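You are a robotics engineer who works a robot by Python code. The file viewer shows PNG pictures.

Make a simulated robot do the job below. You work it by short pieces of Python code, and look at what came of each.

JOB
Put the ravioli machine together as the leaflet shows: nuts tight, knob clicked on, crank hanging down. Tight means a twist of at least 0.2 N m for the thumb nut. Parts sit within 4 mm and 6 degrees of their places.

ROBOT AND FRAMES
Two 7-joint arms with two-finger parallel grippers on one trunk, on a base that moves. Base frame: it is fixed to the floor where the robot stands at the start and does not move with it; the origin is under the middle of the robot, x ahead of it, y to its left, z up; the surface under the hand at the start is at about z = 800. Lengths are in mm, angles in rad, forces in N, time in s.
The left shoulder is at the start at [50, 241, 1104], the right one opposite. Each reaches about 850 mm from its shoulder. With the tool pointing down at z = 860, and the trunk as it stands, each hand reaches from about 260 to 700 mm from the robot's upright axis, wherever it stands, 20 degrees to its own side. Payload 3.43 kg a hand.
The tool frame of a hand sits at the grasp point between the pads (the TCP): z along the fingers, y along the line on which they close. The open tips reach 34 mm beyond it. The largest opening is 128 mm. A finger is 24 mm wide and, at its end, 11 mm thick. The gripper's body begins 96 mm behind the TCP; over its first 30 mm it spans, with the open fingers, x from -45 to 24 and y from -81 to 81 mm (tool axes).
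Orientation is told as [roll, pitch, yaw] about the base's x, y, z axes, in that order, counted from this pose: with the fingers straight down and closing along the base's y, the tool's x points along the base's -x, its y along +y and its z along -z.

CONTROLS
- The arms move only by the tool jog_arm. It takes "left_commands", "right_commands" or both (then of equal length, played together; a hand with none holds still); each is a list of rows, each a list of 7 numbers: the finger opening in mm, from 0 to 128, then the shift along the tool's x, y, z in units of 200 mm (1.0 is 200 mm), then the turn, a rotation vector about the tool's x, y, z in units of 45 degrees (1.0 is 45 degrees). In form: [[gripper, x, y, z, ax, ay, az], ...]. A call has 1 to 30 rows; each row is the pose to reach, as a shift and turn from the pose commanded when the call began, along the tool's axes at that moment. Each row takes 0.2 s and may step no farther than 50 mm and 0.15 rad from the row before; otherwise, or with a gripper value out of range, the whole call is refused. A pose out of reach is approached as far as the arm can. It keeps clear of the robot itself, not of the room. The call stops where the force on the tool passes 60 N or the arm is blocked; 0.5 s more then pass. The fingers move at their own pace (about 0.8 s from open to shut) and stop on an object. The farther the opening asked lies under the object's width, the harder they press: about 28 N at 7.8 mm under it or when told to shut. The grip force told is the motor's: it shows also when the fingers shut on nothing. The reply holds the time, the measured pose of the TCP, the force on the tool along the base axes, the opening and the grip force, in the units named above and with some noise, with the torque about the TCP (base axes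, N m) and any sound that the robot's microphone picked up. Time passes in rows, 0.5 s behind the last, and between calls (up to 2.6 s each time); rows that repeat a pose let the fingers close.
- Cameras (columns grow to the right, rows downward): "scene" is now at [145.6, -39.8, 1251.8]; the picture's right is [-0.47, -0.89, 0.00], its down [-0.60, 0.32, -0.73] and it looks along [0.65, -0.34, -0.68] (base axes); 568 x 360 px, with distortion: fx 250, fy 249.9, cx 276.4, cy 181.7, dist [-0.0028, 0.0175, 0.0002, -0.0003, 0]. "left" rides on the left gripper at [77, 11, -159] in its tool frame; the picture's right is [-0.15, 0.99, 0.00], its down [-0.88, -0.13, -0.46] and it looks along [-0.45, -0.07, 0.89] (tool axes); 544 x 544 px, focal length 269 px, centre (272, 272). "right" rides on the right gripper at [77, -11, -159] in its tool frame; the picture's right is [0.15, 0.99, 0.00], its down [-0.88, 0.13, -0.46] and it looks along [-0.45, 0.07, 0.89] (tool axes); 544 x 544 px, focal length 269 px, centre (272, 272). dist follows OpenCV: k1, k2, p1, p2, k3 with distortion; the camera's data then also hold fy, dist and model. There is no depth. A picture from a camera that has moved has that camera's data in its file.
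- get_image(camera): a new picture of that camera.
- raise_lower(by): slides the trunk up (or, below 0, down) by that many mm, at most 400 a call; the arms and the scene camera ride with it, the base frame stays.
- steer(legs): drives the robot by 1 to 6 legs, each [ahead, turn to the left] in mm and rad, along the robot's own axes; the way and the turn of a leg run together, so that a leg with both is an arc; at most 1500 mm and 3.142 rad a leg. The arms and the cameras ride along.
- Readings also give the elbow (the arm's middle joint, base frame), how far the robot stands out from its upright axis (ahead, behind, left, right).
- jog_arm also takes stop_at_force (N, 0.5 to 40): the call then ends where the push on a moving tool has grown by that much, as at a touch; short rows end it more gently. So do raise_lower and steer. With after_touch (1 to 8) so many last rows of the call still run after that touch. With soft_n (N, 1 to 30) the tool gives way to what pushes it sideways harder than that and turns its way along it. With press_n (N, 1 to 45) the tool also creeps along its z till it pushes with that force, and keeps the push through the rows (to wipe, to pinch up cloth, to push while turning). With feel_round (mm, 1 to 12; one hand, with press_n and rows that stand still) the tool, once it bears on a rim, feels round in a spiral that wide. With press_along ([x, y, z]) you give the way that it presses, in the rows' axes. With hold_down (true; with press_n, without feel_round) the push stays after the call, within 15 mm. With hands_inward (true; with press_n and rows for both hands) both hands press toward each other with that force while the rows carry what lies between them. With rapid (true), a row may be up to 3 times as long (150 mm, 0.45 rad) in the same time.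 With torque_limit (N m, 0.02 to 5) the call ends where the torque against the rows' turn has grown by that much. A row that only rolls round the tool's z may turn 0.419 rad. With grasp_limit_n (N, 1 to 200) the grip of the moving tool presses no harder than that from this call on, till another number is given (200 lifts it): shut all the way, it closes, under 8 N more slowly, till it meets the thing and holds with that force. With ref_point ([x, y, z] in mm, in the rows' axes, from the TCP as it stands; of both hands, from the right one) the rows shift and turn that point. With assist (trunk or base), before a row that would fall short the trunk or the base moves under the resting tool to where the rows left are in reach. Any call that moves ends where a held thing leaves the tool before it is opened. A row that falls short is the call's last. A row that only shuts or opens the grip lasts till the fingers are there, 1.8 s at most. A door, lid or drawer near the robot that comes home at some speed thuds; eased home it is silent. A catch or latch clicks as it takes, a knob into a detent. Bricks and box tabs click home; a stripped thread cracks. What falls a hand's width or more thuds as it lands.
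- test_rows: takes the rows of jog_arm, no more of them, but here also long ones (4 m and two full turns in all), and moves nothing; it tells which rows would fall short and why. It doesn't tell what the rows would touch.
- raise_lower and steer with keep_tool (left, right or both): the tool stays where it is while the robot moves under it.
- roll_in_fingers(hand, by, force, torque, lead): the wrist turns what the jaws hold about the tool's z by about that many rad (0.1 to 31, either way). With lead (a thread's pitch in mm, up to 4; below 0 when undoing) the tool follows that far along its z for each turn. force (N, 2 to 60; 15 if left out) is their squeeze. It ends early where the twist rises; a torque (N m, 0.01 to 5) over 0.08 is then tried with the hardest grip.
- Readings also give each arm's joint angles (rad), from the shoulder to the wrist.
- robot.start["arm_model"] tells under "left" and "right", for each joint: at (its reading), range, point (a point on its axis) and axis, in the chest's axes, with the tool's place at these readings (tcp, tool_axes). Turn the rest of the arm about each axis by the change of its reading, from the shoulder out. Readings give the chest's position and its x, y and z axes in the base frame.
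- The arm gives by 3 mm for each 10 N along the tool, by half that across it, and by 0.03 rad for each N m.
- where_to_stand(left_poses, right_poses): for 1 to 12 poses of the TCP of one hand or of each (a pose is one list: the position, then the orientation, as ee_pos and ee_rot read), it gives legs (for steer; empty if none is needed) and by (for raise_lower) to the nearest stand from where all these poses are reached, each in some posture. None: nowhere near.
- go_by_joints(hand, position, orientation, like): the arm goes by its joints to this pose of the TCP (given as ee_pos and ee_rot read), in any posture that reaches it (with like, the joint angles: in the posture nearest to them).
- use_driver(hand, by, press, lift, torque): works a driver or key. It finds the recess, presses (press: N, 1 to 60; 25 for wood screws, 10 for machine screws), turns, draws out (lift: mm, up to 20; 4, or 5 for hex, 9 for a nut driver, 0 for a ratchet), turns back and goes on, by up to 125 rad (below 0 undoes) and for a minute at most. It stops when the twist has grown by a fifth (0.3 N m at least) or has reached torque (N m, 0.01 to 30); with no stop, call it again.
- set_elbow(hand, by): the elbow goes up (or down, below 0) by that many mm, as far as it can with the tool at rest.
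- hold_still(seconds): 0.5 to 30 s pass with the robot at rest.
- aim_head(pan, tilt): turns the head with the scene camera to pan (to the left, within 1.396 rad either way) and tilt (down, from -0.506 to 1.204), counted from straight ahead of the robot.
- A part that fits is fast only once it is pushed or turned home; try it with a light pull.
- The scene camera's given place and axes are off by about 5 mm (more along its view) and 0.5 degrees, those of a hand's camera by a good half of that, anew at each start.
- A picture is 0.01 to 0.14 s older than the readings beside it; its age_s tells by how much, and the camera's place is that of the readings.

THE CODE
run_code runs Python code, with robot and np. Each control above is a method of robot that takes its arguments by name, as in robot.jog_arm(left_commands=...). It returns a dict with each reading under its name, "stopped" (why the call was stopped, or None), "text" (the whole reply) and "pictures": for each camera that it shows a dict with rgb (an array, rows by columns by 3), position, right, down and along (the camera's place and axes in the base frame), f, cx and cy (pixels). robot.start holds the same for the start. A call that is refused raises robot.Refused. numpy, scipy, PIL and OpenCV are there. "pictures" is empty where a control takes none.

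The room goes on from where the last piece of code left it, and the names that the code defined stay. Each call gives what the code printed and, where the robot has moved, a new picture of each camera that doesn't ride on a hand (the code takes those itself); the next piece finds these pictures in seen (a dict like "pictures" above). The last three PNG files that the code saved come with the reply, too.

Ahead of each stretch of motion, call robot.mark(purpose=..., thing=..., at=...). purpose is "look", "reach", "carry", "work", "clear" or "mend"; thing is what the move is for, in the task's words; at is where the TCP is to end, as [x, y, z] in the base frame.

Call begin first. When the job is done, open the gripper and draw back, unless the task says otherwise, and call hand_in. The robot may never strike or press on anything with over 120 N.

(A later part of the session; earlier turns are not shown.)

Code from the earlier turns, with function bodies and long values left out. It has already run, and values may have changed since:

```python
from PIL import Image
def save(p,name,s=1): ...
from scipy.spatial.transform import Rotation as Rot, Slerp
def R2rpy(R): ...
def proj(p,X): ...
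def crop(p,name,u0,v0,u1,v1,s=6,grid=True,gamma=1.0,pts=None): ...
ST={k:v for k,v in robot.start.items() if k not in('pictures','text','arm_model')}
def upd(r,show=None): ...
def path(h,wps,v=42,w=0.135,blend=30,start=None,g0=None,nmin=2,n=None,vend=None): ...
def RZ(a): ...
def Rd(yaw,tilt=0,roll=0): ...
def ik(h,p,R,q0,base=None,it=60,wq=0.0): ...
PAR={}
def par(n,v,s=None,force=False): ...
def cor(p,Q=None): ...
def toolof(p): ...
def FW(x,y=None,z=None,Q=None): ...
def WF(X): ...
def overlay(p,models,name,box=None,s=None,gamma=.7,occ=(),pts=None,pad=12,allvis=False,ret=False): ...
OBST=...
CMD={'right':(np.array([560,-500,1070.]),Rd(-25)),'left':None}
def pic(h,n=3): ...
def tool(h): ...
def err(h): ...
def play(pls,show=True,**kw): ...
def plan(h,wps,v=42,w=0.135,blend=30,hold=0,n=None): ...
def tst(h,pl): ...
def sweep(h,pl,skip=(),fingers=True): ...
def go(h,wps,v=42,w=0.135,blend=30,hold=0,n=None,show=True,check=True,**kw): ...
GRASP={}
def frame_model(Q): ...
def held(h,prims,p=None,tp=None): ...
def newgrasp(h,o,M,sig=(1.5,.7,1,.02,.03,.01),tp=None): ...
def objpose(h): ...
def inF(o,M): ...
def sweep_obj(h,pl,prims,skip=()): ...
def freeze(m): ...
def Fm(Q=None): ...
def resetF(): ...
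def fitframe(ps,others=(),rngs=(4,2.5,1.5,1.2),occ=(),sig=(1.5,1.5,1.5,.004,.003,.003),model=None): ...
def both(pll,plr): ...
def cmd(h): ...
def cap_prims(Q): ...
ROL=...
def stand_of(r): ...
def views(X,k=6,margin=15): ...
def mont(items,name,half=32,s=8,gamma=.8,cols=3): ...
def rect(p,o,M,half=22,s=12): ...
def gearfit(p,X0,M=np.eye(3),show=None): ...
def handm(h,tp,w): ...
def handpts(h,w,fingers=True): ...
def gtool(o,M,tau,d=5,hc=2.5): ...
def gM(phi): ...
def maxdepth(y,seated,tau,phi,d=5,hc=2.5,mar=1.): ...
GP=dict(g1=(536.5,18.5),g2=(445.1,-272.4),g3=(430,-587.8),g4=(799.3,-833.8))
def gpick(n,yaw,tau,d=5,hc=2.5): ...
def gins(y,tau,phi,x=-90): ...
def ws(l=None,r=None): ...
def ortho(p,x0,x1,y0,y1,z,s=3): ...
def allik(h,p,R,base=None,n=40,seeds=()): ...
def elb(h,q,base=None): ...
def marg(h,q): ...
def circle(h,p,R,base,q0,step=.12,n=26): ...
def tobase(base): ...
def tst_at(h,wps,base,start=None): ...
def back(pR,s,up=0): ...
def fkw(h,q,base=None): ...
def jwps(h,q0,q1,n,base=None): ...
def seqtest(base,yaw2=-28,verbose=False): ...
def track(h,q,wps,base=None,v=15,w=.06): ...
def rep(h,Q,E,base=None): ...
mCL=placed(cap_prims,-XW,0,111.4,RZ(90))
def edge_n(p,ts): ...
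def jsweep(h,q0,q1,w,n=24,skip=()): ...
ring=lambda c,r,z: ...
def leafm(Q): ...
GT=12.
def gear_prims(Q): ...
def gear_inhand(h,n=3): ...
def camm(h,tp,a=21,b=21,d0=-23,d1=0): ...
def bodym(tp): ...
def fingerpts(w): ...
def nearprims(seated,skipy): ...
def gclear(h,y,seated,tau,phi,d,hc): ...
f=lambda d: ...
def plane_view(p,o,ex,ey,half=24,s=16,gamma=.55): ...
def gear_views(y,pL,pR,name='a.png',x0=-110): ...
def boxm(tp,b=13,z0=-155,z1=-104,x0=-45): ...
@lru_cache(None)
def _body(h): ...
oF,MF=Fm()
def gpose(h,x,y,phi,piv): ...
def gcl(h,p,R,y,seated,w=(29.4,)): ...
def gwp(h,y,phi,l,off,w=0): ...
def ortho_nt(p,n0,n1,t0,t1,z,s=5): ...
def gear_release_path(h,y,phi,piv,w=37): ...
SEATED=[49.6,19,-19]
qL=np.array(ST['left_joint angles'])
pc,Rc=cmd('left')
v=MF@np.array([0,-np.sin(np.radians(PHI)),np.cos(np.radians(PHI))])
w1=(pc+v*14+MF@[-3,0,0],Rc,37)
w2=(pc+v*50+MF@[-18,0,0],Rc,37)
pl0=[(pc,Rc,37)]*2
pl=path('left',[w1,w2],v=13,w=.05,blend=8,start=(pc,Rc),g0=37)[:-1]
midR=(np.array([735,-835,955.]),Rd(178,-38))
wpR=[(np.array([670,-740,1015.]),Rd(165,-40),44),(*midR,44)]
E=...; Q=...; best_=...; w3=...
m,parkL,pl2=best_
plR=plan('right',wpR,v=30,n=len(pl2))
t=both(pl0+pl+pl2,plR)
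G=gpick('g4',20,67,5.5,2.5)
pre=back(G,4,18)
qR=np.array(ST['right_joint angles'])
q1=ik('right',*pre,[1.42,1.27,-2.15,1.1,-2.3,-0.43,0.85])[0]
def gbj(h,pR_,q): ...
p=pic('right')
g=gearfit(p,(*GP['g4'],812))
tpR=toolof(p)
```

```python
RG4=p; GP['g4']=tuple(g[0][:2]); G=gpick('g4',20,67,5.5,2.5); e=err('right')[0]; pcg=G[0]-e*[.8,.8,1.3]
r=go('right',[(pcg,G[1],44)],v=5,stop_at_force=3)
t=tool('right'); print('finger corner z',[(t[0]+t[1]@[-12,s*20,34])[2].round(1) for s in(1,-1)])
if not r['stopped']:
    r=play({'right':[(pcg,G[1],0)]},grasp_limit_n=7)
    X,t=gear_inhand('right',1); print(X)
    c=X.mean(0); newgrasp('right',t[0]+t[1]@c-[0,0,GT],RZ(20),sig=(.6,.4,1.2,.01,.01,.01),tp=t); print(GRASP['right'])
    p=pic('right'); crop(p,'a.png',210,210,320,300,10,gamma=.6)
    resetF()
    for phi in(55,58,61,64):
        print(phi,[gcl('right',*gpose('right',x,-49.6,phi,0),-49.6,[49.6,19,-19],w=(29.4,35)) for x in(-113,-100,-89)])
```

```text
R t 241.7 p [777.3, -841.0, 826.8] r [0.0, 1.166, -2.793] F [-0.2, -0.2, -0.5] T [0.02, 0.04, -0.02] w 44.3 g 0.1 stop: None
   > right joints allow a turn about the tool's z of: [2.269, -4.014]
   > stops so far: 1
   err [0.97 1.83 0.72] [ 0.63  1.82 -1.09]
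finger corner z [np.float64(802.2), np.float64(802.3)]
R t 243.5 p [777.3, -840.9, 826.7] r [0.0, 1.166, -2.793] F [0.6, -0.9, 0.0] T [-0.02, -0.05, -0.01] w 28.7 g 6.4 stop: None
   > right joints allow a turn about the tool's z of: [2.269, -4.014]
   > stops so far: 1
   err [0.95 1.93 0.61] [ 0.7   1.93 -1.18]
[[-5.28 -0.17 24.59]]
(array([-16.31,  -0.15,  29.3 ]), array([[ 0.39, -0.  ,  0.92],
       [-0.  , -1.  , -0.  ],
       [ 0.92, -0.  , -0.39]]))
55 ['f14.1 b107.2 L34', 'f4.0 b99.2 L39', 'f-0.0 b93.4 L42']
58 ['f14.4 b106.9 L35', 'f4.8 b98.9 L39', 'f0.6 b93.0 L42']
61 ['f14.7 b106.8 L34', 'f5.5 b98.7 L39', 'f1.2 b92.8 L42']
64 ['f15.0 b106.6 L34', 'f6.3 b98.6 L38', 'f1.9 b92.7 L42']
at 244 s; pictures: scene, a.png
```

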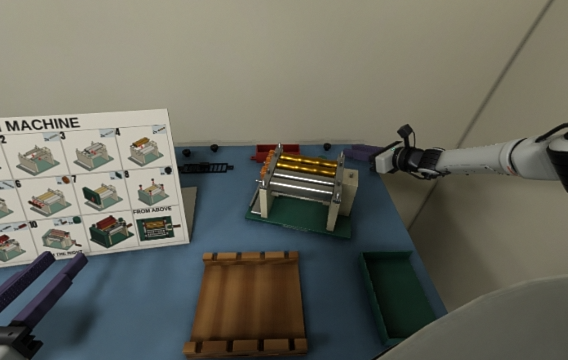

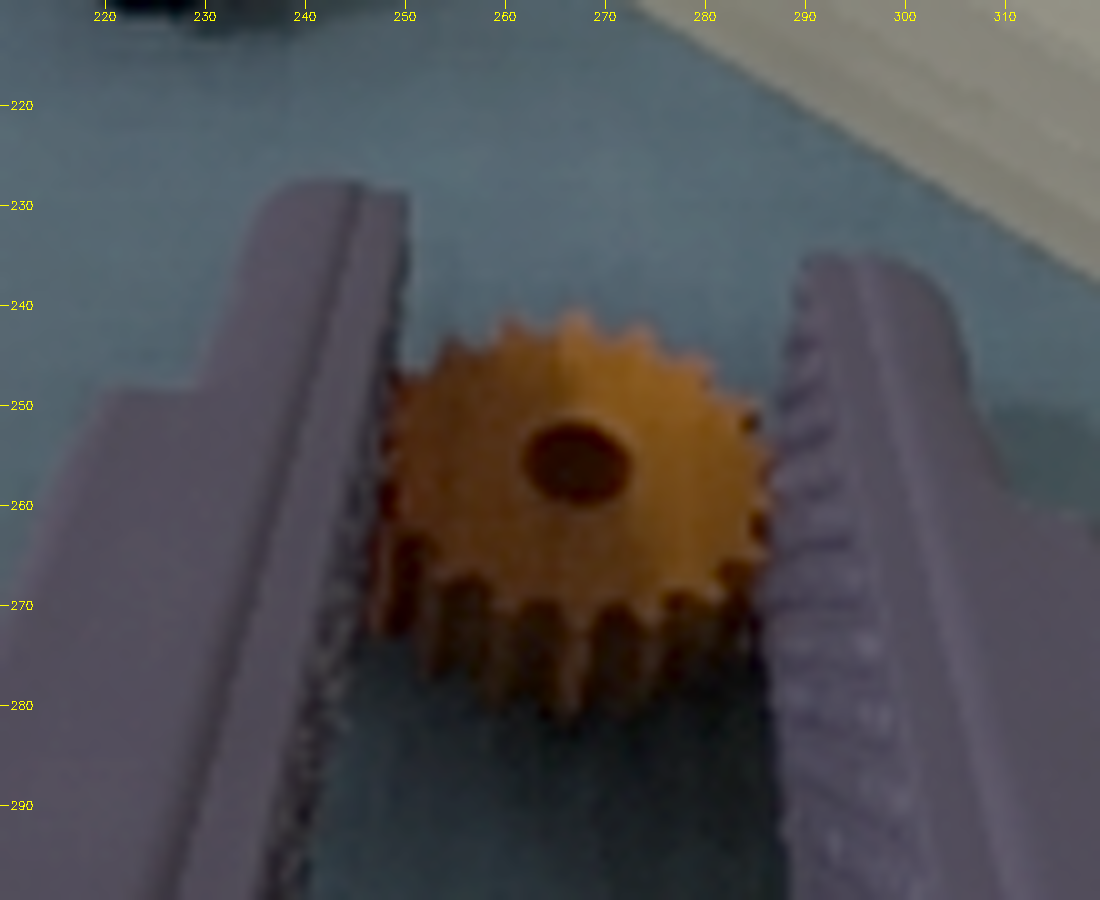

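```python
def handobst(h):
    t=tool(h); w=ST[h+'_width']; P=[('b',-14,14,-w/2-18,w/2+18,-96,34),('b',-46,28,-67,67,-152,-96),('b',0,102,-28,28,-198,-145),('c',2,0,0,52,-290,-145)]
    return lambda Q:(t[0],t[1],P)
OBST['lhand']=handobst('left')
PHI=62; Y=-49.6; st=gpose('right',-112.5,Y,PHI,0); preI=(st[0]+MF@[-4,-30,35],st[1]); qR=np.array(ST['right_joint angles']); pc,Rc=cmd('right')
C=circle('right',*st,None,[1.8,-0.12,-2.38,1.35,-1.78,1.72,0.78],step=.1,n=6); qI=max(C,key=lambda q:marg('right',q)); print(qI.round(2),marg('right',qI))
qP=ik('right',*preI,qI)[0]; print(qP.round(2),marg('right',qP))
for dz,dx in[(80,-10),(120,-30),(160,-40)]:
    lift=(pc+[dx,0,dz],Rc); Q,E,_=track('right',qR,[lift]); print(dz,rep('right',Q,E)); print('   ',jsweep('right',Q[-1],qP,30,n=40)); print('   ',np.array([w[0] for w in jwps('right',Q[-1],qP,8)]).round(0).tolist())
Q,E,_=track('right',qP,[st,gpose('right',-87,Y,PHI,0)]); print(rep('right',Q,E))
```

```text
[ 1.73 -0.14 -2.34  1.22 -1.83  1.79  0.71] 0.22141481254142104
[ 1.8  -0.16 -2.28  1.29 -1.77  1.86  0.73] 0.1456342870620051
80 end [ 1.66  1.36 -2.26  1.24 -2.51 -0.34  1.02] elb [ 306. -899. 1153.] marg 0.31 maxstep 0.08 min|j6| 0.34 maxj2 1.36 err 0.0
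    {'leaflet': -1.0, 'lstand': 65.1, 'frame': -4.1, 'wall': 24.5, 'table': 30.8, 'r2': 18.4, 'r1': 16.3, 'r3': 4.3, 'r4': -1.6, 'capR': 21.4, 'capL': -3.8, 'gears': -6.0, 'knob': 38.8}
    [[814.0, -784.0, 894.0], [839.0, -722.0, 884.0], [843.0, -658.0, 876.0], [827.0, -598.0, 873.0], [793.0, -545.0, 877.0], [746.0, -499.0, 891.0], [690.0, -462.0, 915.0], [625.0, -430.0, 950.0]]
120 end [ 2.05  1.47 -2.53  1.39 -2.82 -0.27  1.28] elb [ 273. -914. 1163.] marg 0.04 maxstep 0.19 min|j6| 0.27 maxj2 1.47 err 2.8
    {'leaflet': 9.5, 'lstand': 72.2, 'frame': 30.2, 'wall': 5.2, 'r2': 18.7, 'r1': 16.8, 'r3': 19.8, 'r4': 19.1, 'capR': 79.0, 'capL': 29.8, 'gears': 23.4}
    [[805.0, -814.0, 962.0], [842.0, -770.0, 972.0], [859.0, -716.0, 974.0], [854.0, -655.0, 968.0], [825.0, -592.0, 958.0], [775.0, -531.0, 948.0], [707.0, -476.0, 944.0], [625.0, -430.0, 950.0]]
160 end [ 2.12  1.51 -2.53  1.42 -2.82 -0.25  1.25] elb [ 263. -917. 1160.] marg 0.04 maxstep 0.21 min|j6| 0.25 maxj2 1.51 err 21.8
    {'leaflet': 11.6, 'lstand': 73.8, 'frame': 30.2, 'wall': 5.0, 'r2': 18.6, 'r1': 16.5, 'r3': 19.7, 'r4': 19.2, 'capL': 29.8, 'gears': 22.7}
    [[804.0, -815.0, 986.0], [841.0, -774.0, 994.0], [858.0, -721.0, 993.0], [854.0, -660.0, 984.0], [826.0, -597.0, 970.0], [776.0, -535.0, 957.0], [708.0, -478.0, 948.0], [625.0, -430.0, 950.0]]
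end [ 1.76 -0.07 -2.35  1.36 -1.83  1.79  0.78] elb [ 458. -523. 1203.] marg 0.15 maxstep 0.06 min|j6| 1.79 maxj2 -0.07 err 0.0
at 244 s; pictures: none, as the robot has not moved
```

```python
qM=np.array([1.95,1.3,-2.15,1.55,-1.76,0.9,0.47]); res=[]
for qM in(np.array([1.95,1.3,-2.15,1.55,-1.76,0.9,0.47]),np.array([1.85,1.2,-2.2,1.6,-2.0,0.9,0.7]),np.array([1.8,1.15,-2.15,1.6,-1.5,0.95,0.5])):
    Q0,_,_=track('right',qR,[(pc+[0,0,14],Rc)]); jw=jwps('right',Q0[-1],qM,5)
    Rs=Slerp([0,1],Rot.from_matrix([jw[-1][1],st[1]]))
    wp=[(pc+[0,0,14],Rc)]+jw+[(np.array([660,-680,990.]),Rs(.35).as_matrix()),(np.array([615,-500,975.]),Rs(.9).as_matrix()),(st[0]+MF@[-3,-14,16],st[1]),st]
    Q,E,_=track('right',qR,wp); print(np.array([w[0] for w in jw]).round(0).tolist()); print(rep('right',Q,E))
    pl=plan('right',[(*w,0) for w in wp],v=32,w=.12,blend=35,hold=1); print(len(pl),f(sweep('right',pl)),f(sweep_obj('right',pl,gear_prims)),tst('right',pl)[:200]); res.append((wp,pl))
```

```text
[[796.0, -849.0, 859.0], [798.0, -847.0, 874.0], [784.0, -836.0, 888.0], [757.0, -818.0, 903.0], [717.0, -796.0, 921.0]]
end [ 1.78 -0.2  -2.45  1.22 -1.71  1.71  0.73] elb [ 444. -490. 1206.] marg 0.06 maxstep 0.17 min|j6| 0.03 maxj2 1.25 err 0.0
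24 {'leaflet': 34.5, 'frame': 7.5, 'wall': 41.4, 'table': 9.4, 'r2': 18.9, 'r1': 7.5, 'r3': 29.9, 'r4': 31.3, 'capR': 20.0, 'capL': 10.1, 'gears': 14.5} {'frame': -0.1, 'wall': 44.9, 'table': 7.3, 'r2': 11.8, 'r1': 5.0, 'r3': 25.5, 'r4': 27.5, 'capR': 13.9, 'capL': 7.0, 'gears': 11.0} every row is in reach
[[789.0, -832.0, 840.0], [788.0, -818.0, 842.0], [773.0, -803.0, 847.0], [748.0, -790.0, 857.0], [712.0, -779.0, 873.0]]
end [ 1.71 -0.13 -2.32  1.22 -1.85  1.8   0.71] elb [ 454. -507. 1189.] marg 0.17 maxstep 0.11 min|j6| 0.02 maxj2 1.22 err 0.1
24 {'leaflet': 34.5, 'frame': 1.5, 'table': 9.6, 'r2': 18.9, 'r1': 7.5, 'r3': 31.6, 'r4': 17.9, 'capR': -1.6, 'capL': 10.8, 'gears': 14.5, 'knob': 32.6} {'frame': -0.1, 'table': 7.4, 'r2': 11.8, 'r1': 5.4, 'r3': 27.4, 'r4': 20.2, 'capR': 4.8, 'capL': 7.8, 'gears': 11.0, 'knob': 36.4} every row is in reach
[[792.0, -829.0, 839.0], [787.0, -804.0, 833.0], [760.0, -768.0, 829.0], [714.0, -727.0, 831.0], [651.0, -688.0, 844.0]]
end [ 1.82 -0.24 -2.53  1.22 -1.63  1.65  0.73] elb [ 436. -479. 1215.] marg 0.04 maxstep 0.17 min|j6| 0.00 maxj2 1.21 err 0.0
27 {'leaflet': 34.5, 'frame': -8.1, 'table': -6.1, 'r2': 18.9, 'r1': 7.5, 'r3': -2.0, 'r4': -11.3, 'capR': -4.0, 'capL': 9.7, 'gears': 14.5, 'knob': 9.0} {'frame': -7.9, 'table': -12.4, 'r2': 11.8, 'r1': 4.9, 'r3': 7.9, 'r4': -9.3, 'capR': -3.4, 'capL': 6.6, 'gears': 11.0, 'knob': 13.8} every row is in reach
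at 244 s; pictures: scene
```

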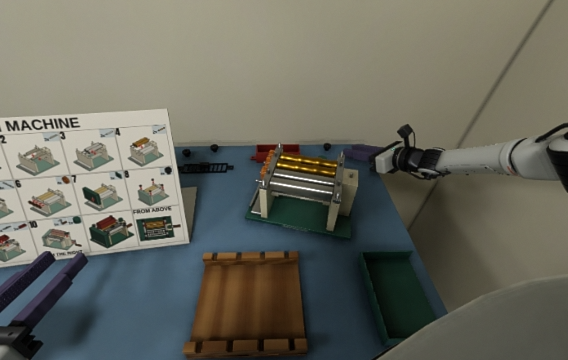

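```python
qM=np.array([1.95,1.3,-2.15,1.55,-1.76,0.9,0.47]); jw=jwps('right',Q0[-1],qM,5); Rs=Slerp([0,1],Rot.from_matrix([jw[-1][1],st[1]]))
wp=[(pc+[0,0,14],Rc)]+jw+[(np.array([665,-715,995.]),Rs(.27).as_matrix()),(np.array([620,-510,1000.]),Rs(.8).as_matrix()),(st[0]+MF@[-7,-20,42],Rs(.97).as_matrix()),(st[0]+MF@[-3,-5,12],st[1]),st]
Q,E,_=track('right',qR,wp); print(rep('right',Q,E))
pl=plan('right',[(*w,0) for w in wp],v=30,w=.12,blend=25,hold=1); sw=f(sweep('right',pl)); so=f(sweep_obj('right',pl,gear_prims)); t=tst('right',pl); print(len(pl),sw,so,t)
print([round(marg('right',q),2) for q in Q[-16:]])
if 'every row' in t and so.get('frame',99)>14 and sw.get('frame',99)>14 and min(so.values())>4:
    robot.mark(purpose='carry',thing='fourth gear',at=[float(x) for x in gpose('right',-89,Y,PHI,0)[0]])
    r=play({'right':pl},grasp_limit_n=26); print(ST['right_joint angles'],ST['right_elbow'])
    pR=pic('right'); pL=pic('left'); save(pR,'b.png',2); save(pL,'c.png',2); gear_views(Y,pR,None); print(inF(*objpose('right'))[0])
```

```text
end [ 1.78 -0.2  -2.46  1.22 -1.7   1.7   0.73] elb [ 443. -489. 1207.] marg 0.06 maxstep 0.17 min|j6| 0.04 maxj2 1.25 err 0.0
26 {'leaflet': 34.5, 'frame': 22.6, 'wall': 41.4, 'table': 9.0, 'r2': 18.9, 'r1': 7.5, 'r3': 42.9, 'r4': 40.7, 'capR': 31.5, 'capL': 25.7, 'gears': 14.5} {'frame': 17.3, 'wall': 44.9, 'table': 6.9, 'r2': 11.8, 'r1': 8.5, 'r3': 38.0, 'r4': 36.2, 'capR': 25.3, 'capL': 23.6, 'gears': 11.0} every row is in reach
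[np.float64(0.19), np.float64(0.2), np.float64(0.21), np.float64(0.22), np.float64(0.23), np.float64(0.23), np.float64(0.23), np.float64(0.23), np.float64(0.22), np.float64(0.21), np.float64(0.2), np.float64(0.18), np.float64(0.15), np.float64(0.13), np.float64(0.11), np.float64(0.11)]
R t 248.9 p [649.3, -447.9, 915.5] r [1.115, -0.186, -2.453] F [0.1, 0.6, 0.3] T [-0.02, -0.01, -0.01] w 28.1 g 26.8 stop: None
   > right joints allow a turn about the tool's z of: [2.269, -3.665]
   > stops so far: 1
   err [-0.64  1.14 -0.66] [1.3  1.71 0.58]
[1.689, -0.101, -2.264, 1.216, -1.906, 1.841, 0.689] [460.9, -513.1, 1177.3]
[-113.18  -50.73  104.79]
at 249 s; pictures: scene, b.png, c.png, a.png
```

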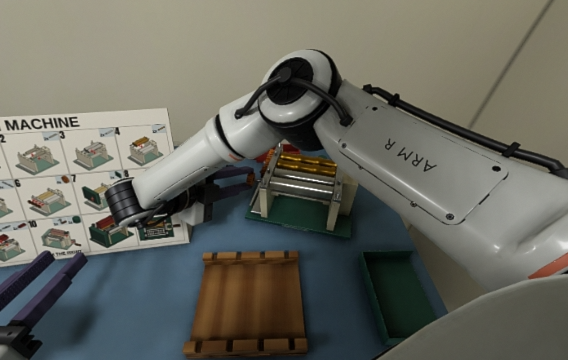

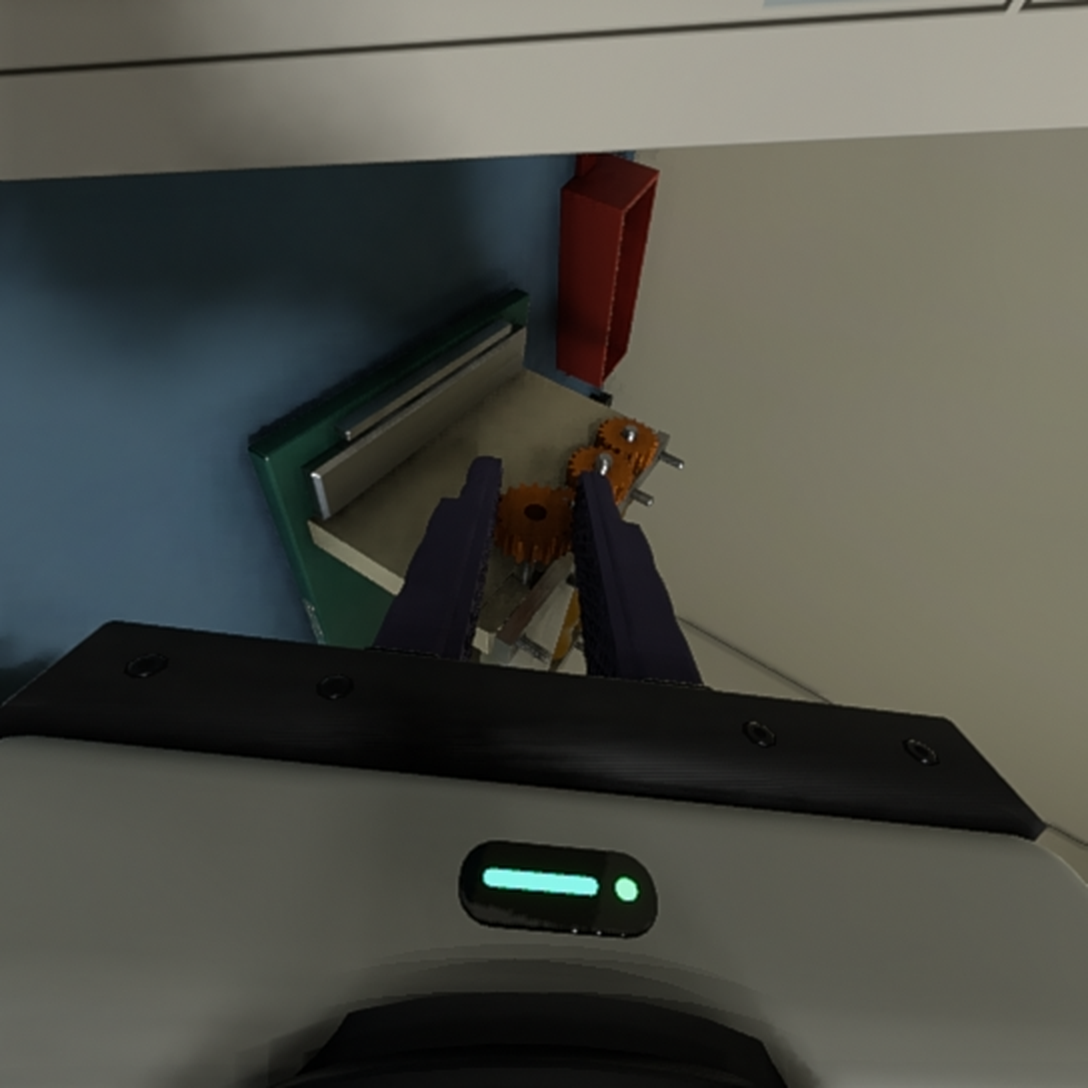

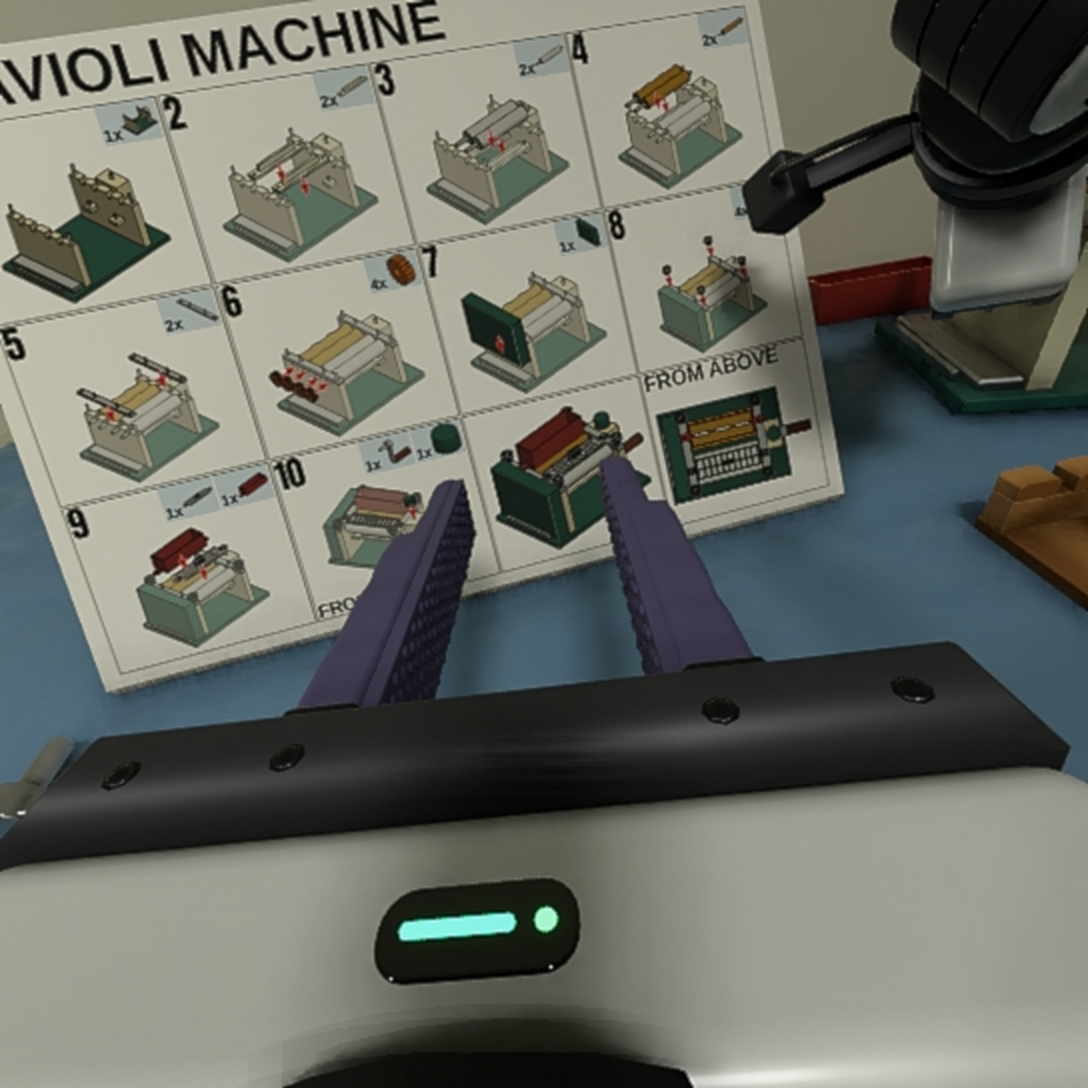

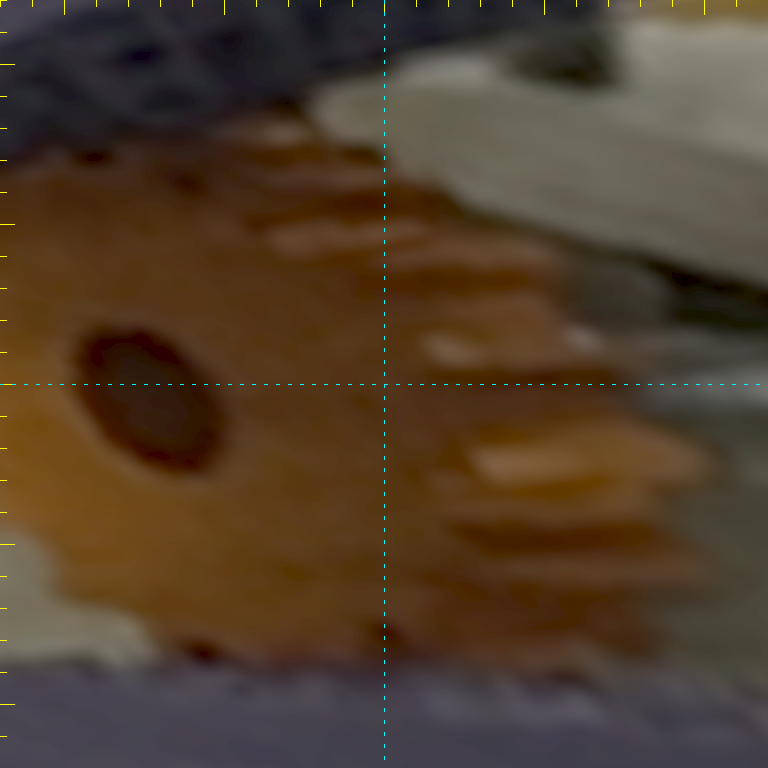

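```python
def mGears(Q): return (*Fm(Q),[('c',0,y,105.4,16.0,-101,-89,'no') for y in SEATED]+[('c',0,y,105.5,3.9,-107.5,-101,'no') for y in SEATED])
resetF(); pR2=dict(pR); pR2.pop('_g',None); pR2['rgb']=(255*(pR['rgb']/255.)**.6).astype(np.uint8)
mh=held('right',gear_prims,pR2)
print(gearfit(pR2,mh(PAR)[0]+mh(PAR)[1][:,2]*GT,mh(PAR)[1])[0]-(mh(PAR)[0]+mh(PAR)[1][:,2]*GT))
fitframe([pR2],[mCL,mGears,freeze(mh),*ROL,OBST['leaflet']],rngs=(3,2,1.5,1.2)); o,M=objpose('right'); print(WF(o),WF(o+M[:,2]*GT))
overlay(pR2,[frame_model,mh,mCL,mGears,ROL[0]],'a.png',box=(120,130,360,340),gamma=1)
Sx=pic('scene',5); crop(Sx,'b.png',225,150,285,205,16,gamma=.6,pts=proj(cor(Sx),[o,FW(-108,Y,105.5)]))
```

```text
[ 0.48 -0.28  0.9 ]
frame shift [-1.63  0.13  1.    2.99  0.61  0.1 ] med res [(340, np.float64(0.22))]
[-114.04  -48.9   103.81] [-126.04  -48.87  103.81]
a.png box (120, 130, 360, 340) s 5
at 249 s; pictures: a.png, b.png
```

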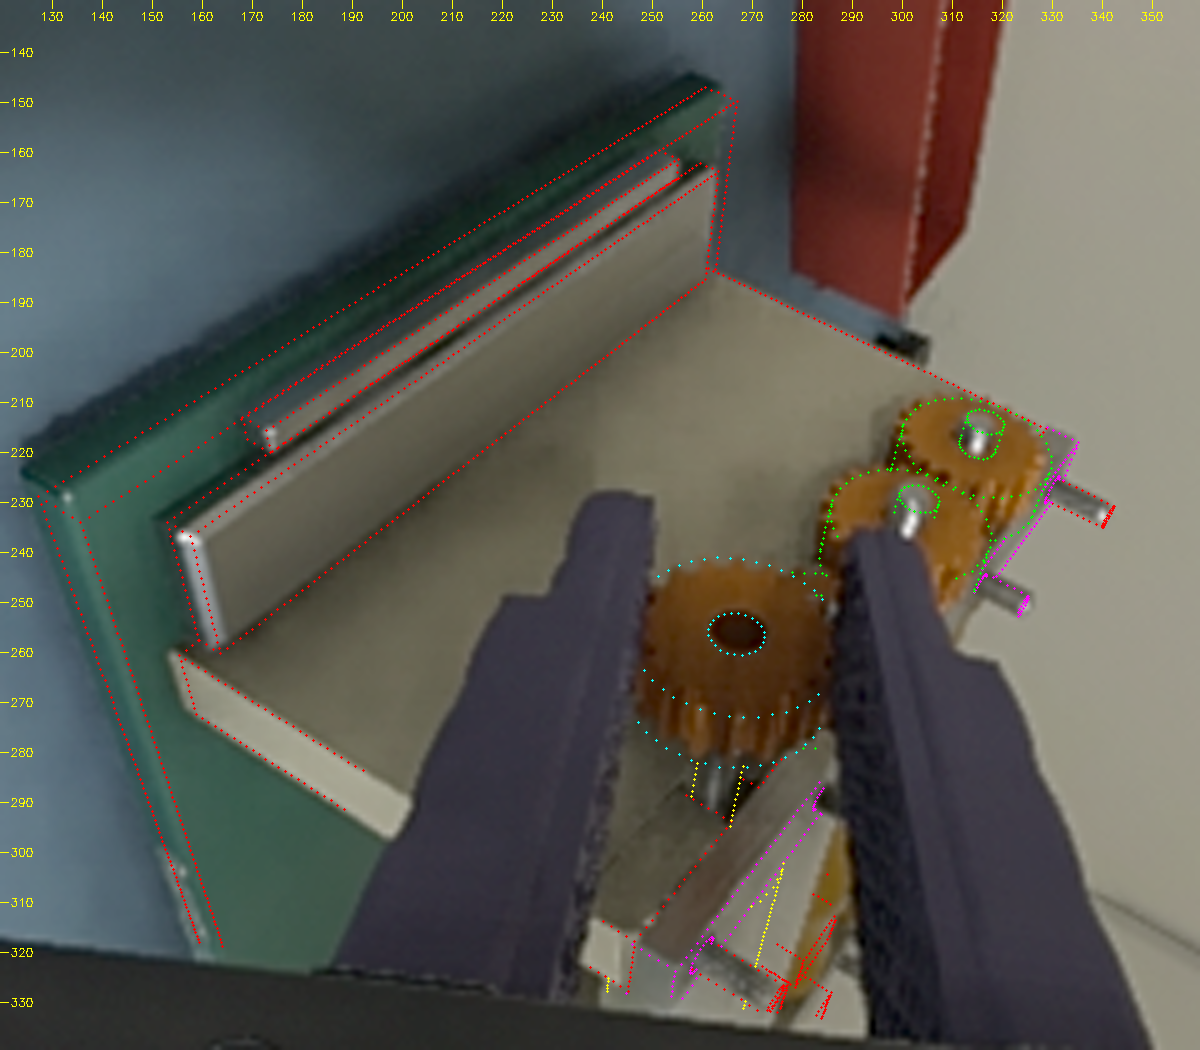

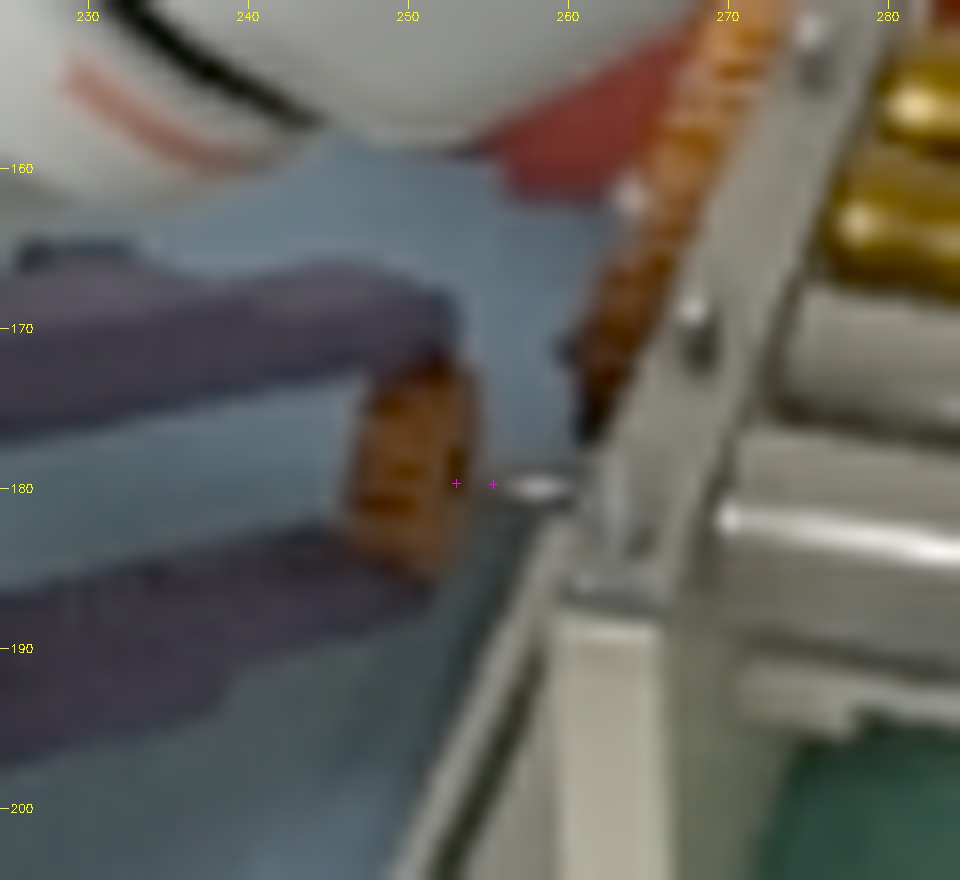

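```python
resetF(); robot.mark(purpose='work',thing='fourth gear',at=[float(x) for x in gpose('right',-89,Y,PHI,0)[0]])
pc,Rc=cmd('right')
r=go('right',[(pc+MF@[2.5,-.25,1.4],Rc,0),(pc+MF@[27,-.25,1.4],Rc,0)],v=2.5,blend=1,stop_at_force=5)
pR=pic('right'); print(inF(*objpose('right'))[0],np.array(ST['right_contact_force'])@MF)
crop(pR,'a.png',220,205,330,310,10,gamma=.55)
```

```text
R t 250.8 p [645.0, -454.0, 916.3] r [1.115, -0.186, -2.453] F [1.0, 1.3, -0.4] T [0.0, -0.01, 0.04] w 28.1 g 26.6 stop: stopped in row 7 (right hand): the force on the tool changed by as much as was asked; the commanded pose now lies on the row's line, as far along as the tool got
   > right joints allow a turn about the tool's z of: [2.269, -3.665]
   > stops so far: 1
   > stopped in row 7 (right hand): the force on the tool changed by as much as was asked; the commanded pose now lies on the row's line, as far along as the tool got
[-106.56  -50.19  106.95] [-1.63  0.22 -0.4 ]
at 251 s; pictures: scene, a.png
```

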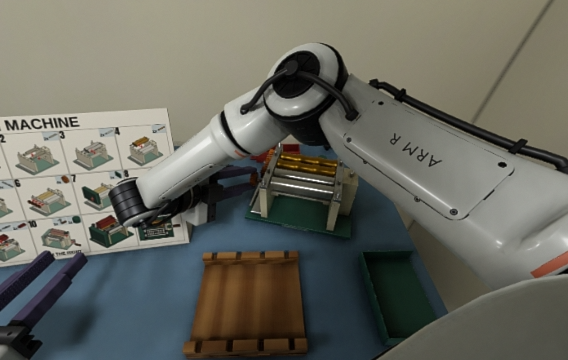

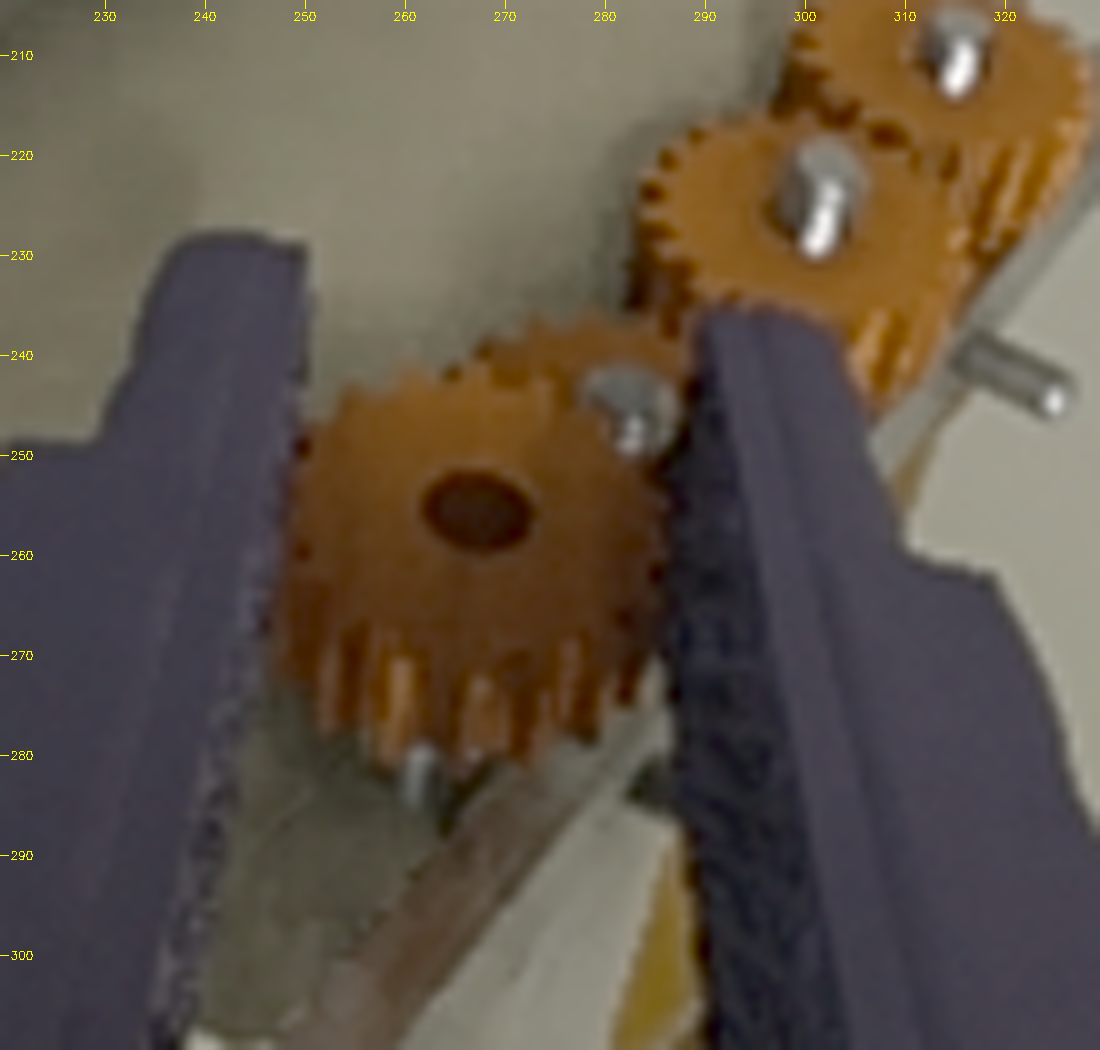

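```python
def gam(p,g=.6):
    q={k:v for k,v in p.items() if k!='_g'}; q['rgb']=(255*(p['rgb']/255.)**g).astype(np.uint8); return q
pR2=gam(pR); mh=held('right',gear_prims,pR2); resetF()
fitframe([pR2],[mCL,mGears,freeze(mh),*ROL,OBST['leaflet']],rngs=(3,2,1.5,1.2)); o,M=objpose('right'); print(WF(o))
d=WF(o)-[0,Y,105.5]; print('along',d[1]*.883-d[2]*.469,'lateral',d[1]*.469+d[2]*.883)
overlay(pR2,[frame_model,mh,mCL,mGears,ROL[0]],'a.png',box=(235,200,345,310),gamma=1)
```

```text
frame shift [-0.91  0.94  1.02 -0.14  0.32  1.7 ] med res [(373, np.float64(0.25))]
[-106.2   -48.94  105.77]
along 0.46014982332353427 lateral 0.5474503037807106
a.png box (235, 200, 345, 310) s 12
at 251 s; pictures: a.png
```

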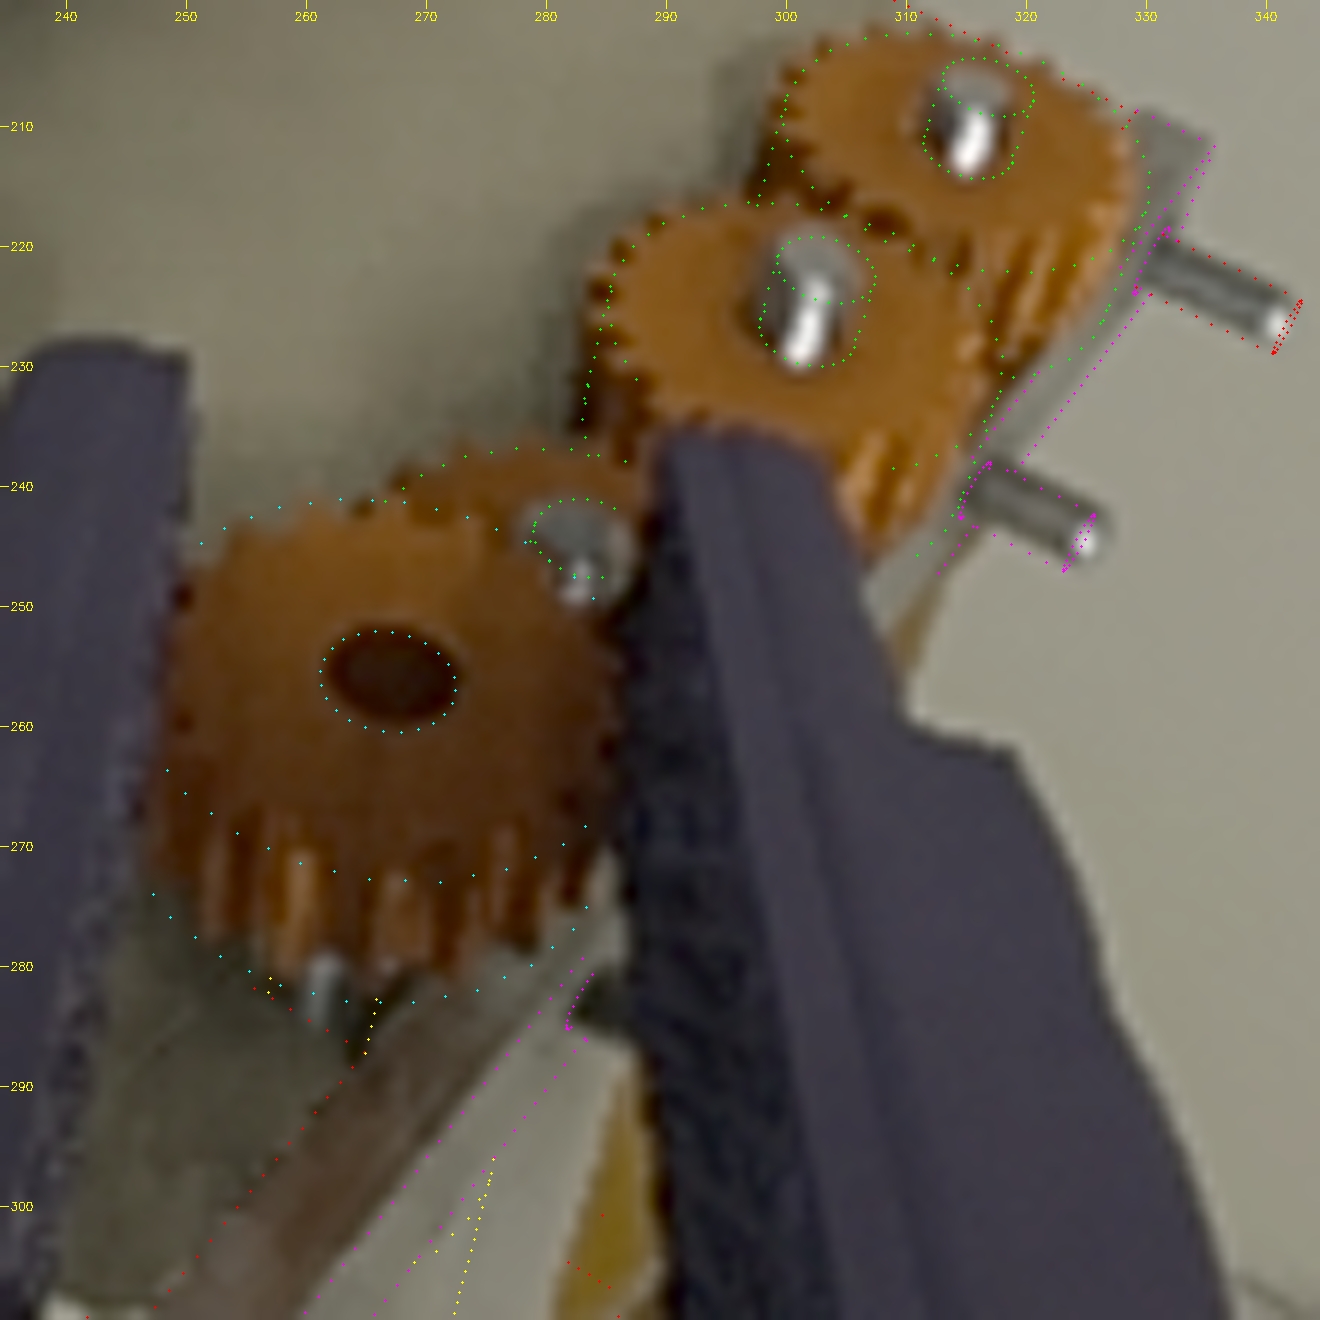

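```python
resetF(); pc,Rc=cmd('right')
r=go('right',[(pc+MF@[0.2,-1.0,-.9],Rc,0),(pc+MF@[21,-1.0,-.9],Rc,0)],v=2.0,blend=.2,stop_at_force=5)
pR=pic('right'); print(inF(*objpose('right'))[0],np.array(ST['right_contact_force'])@MF)
crop(pR,'a.png',220,190,340,310,9,gamma=.55)
```

```text
R t 252.2 p [644.2, -454.9, 915.4] r [1.115, -0.181, -2.448] F [-0.2, -0.3, -0.8] T [0.02, -0.03, 0.02] w 28.1 g 26.1 stop: stopped in row 4 (right hand): the force on the tool changed by as much as was asked; the commanded pose now lies on the row's line, as far along as the tool got
   > right joints allow a turn about the tool's z of: [2.269, -3.665]
   > stops so far: 1
   > stopped in row 4 (right hand): the force on the tool changed by as much as was asked; the commanded pose now lies on the row's line, as far along as the tool got
[-105.66  -49.47  106.31] [ 0.36 -0.02 -0.8 ]
at 252 s; pictures: scene, a.png
```

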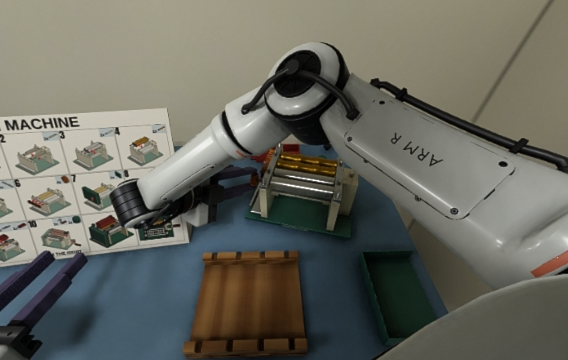

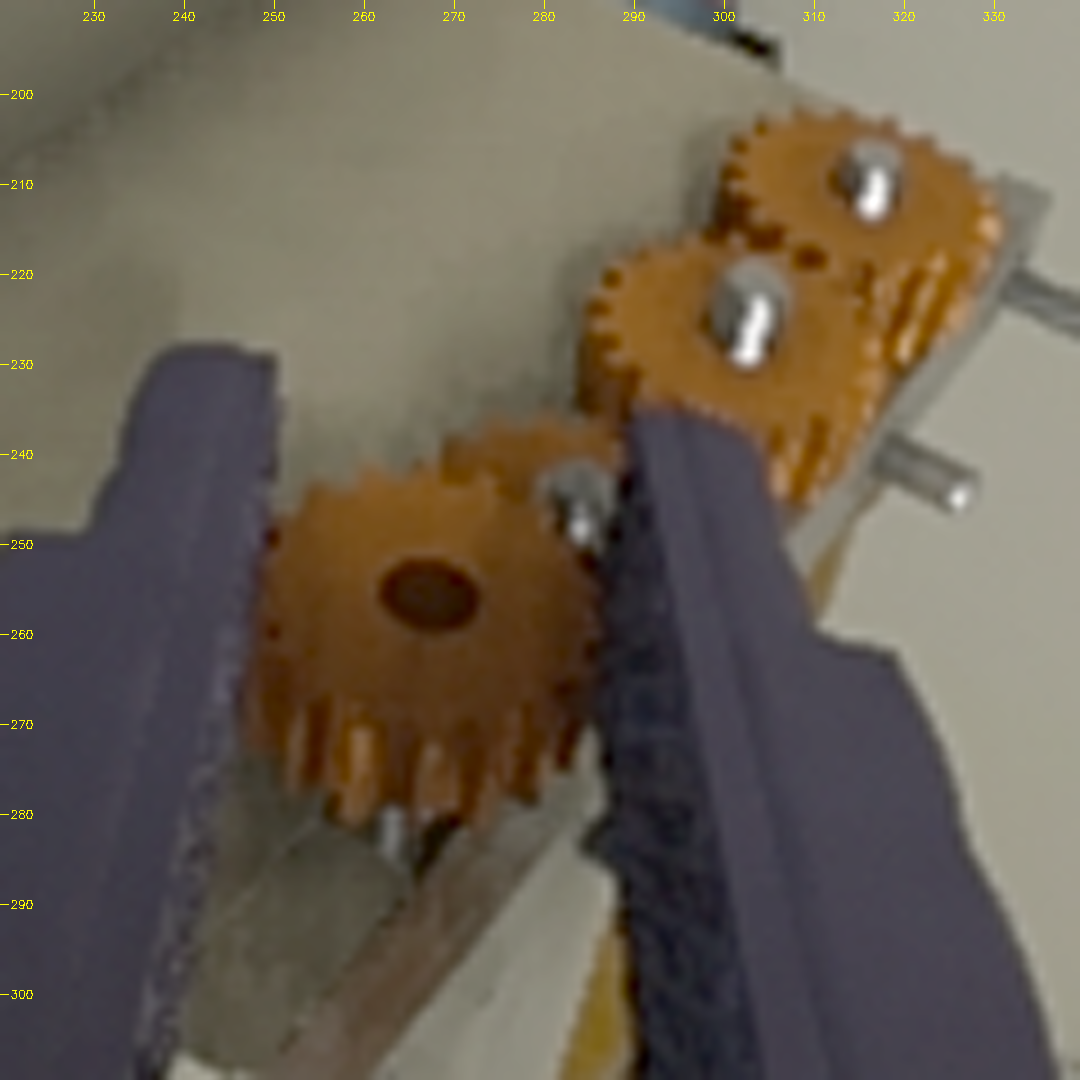

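```python
pR2=gam(pR); mh=held('right',gear_prims,pR2); resetF()
def mG2(Q): return (*Fm(Q),[('c',0,y,Q['oz'],15.6,-101,-89,'no') for y in SEATED]+[('c',0,y,Q['oz'],3.9,Q[f'se{i}'],-101) for i,y in enumerate(SEATED)])
for i in range(3): par(f'se{i}',-106.5,1.5,True)
fitframe([pR2],[mCL,mG2,freeze(mh),*ROL,OBST['leaflet']],rngs=(3,2,1.5,1.2)); o,M=objpose('right'); print(WF(o))
d=WF(o)-[0,Y,105.5]; print('along',d[1]*.883-d[2]*.469,'lateral',d[1]*.469+d[2]*.883)
MF_=Fm()[1]
im=[plane_view(pR,FW(x,y,105.5),-MF_[:,1],MF_[:,2],half=20,s=14) for x,y in[(-101,49.6),(-101,19),(-105.6,-19),(-117.6,-49.6)]]
Image.fromarray(np.concatenate([np.concatenate(im[:2],1),np.concatenate(im[2:],1)],0)).save('a.png')
```

```text
frame shift [-0.38  1.45  1.6  -4.12  1.77  2.48] med res [(393, np.float64(0.51))]
[-104.41  -48.84  104.53]
along 1.1267098761040844 lateral -0.49648621565522916
at 252 s; pictures: a.png
```

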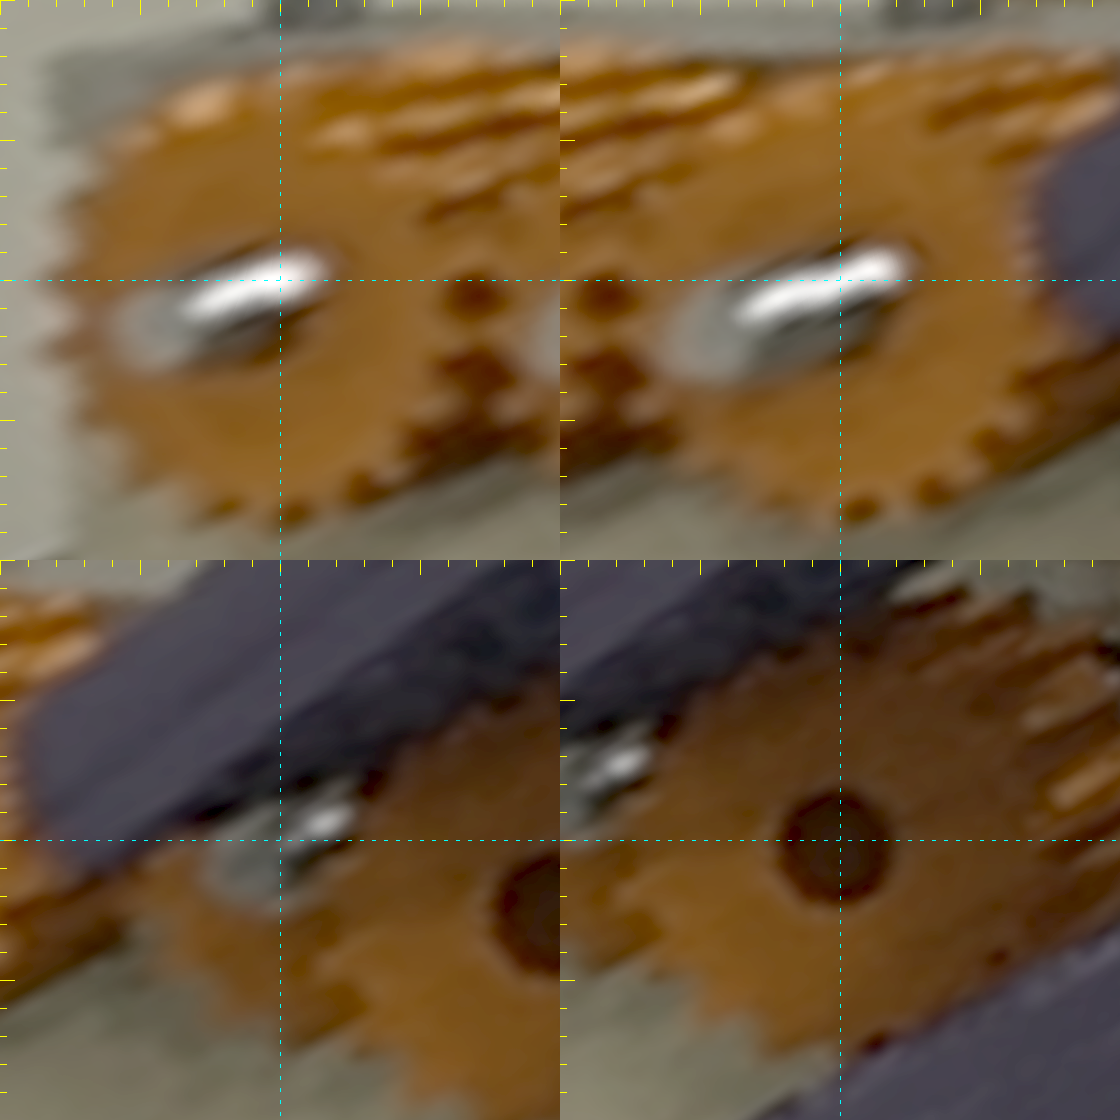

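```python
resetF(); t=tool('right'); ax=(MF[:,0]@t[1]); print(ax)
r=robot.jog_arm(right_commands=[[0,0,0,0,0,0,0]]*3,press_n=5,press_along=[float(x) for x in ax],feel_round=2.5); upd(r,'right'); CMD['right']=None
pR=pic('right'); print(inF(*objpose('right'))[0],np.array(ST['right_contact_force'])@MF)
crop(pR,'a.png',220,180,340,300,9,gamma=.55)
```

```text
[-0.92  0.    0.39]
R t 271.1 p [636.5, -468.5, 914.4] r [1.127, -0.178, -2.452] F [-2.9, 6.3, 0.1] T [0.05, 0.05, -0.08] w 28.1 g 26.6 stop: None
   > right joints allow a turn about the tool's z of: [2.269, -3.665]
   > the right tool went since the first touch: [0.1, -0.1, -0.8]
   > stops so far: 1
[-88.45 -49.96 105.1 ] [-4.   -5.66  0.1 ]
at 271 s; pictures: scene, a.png
```

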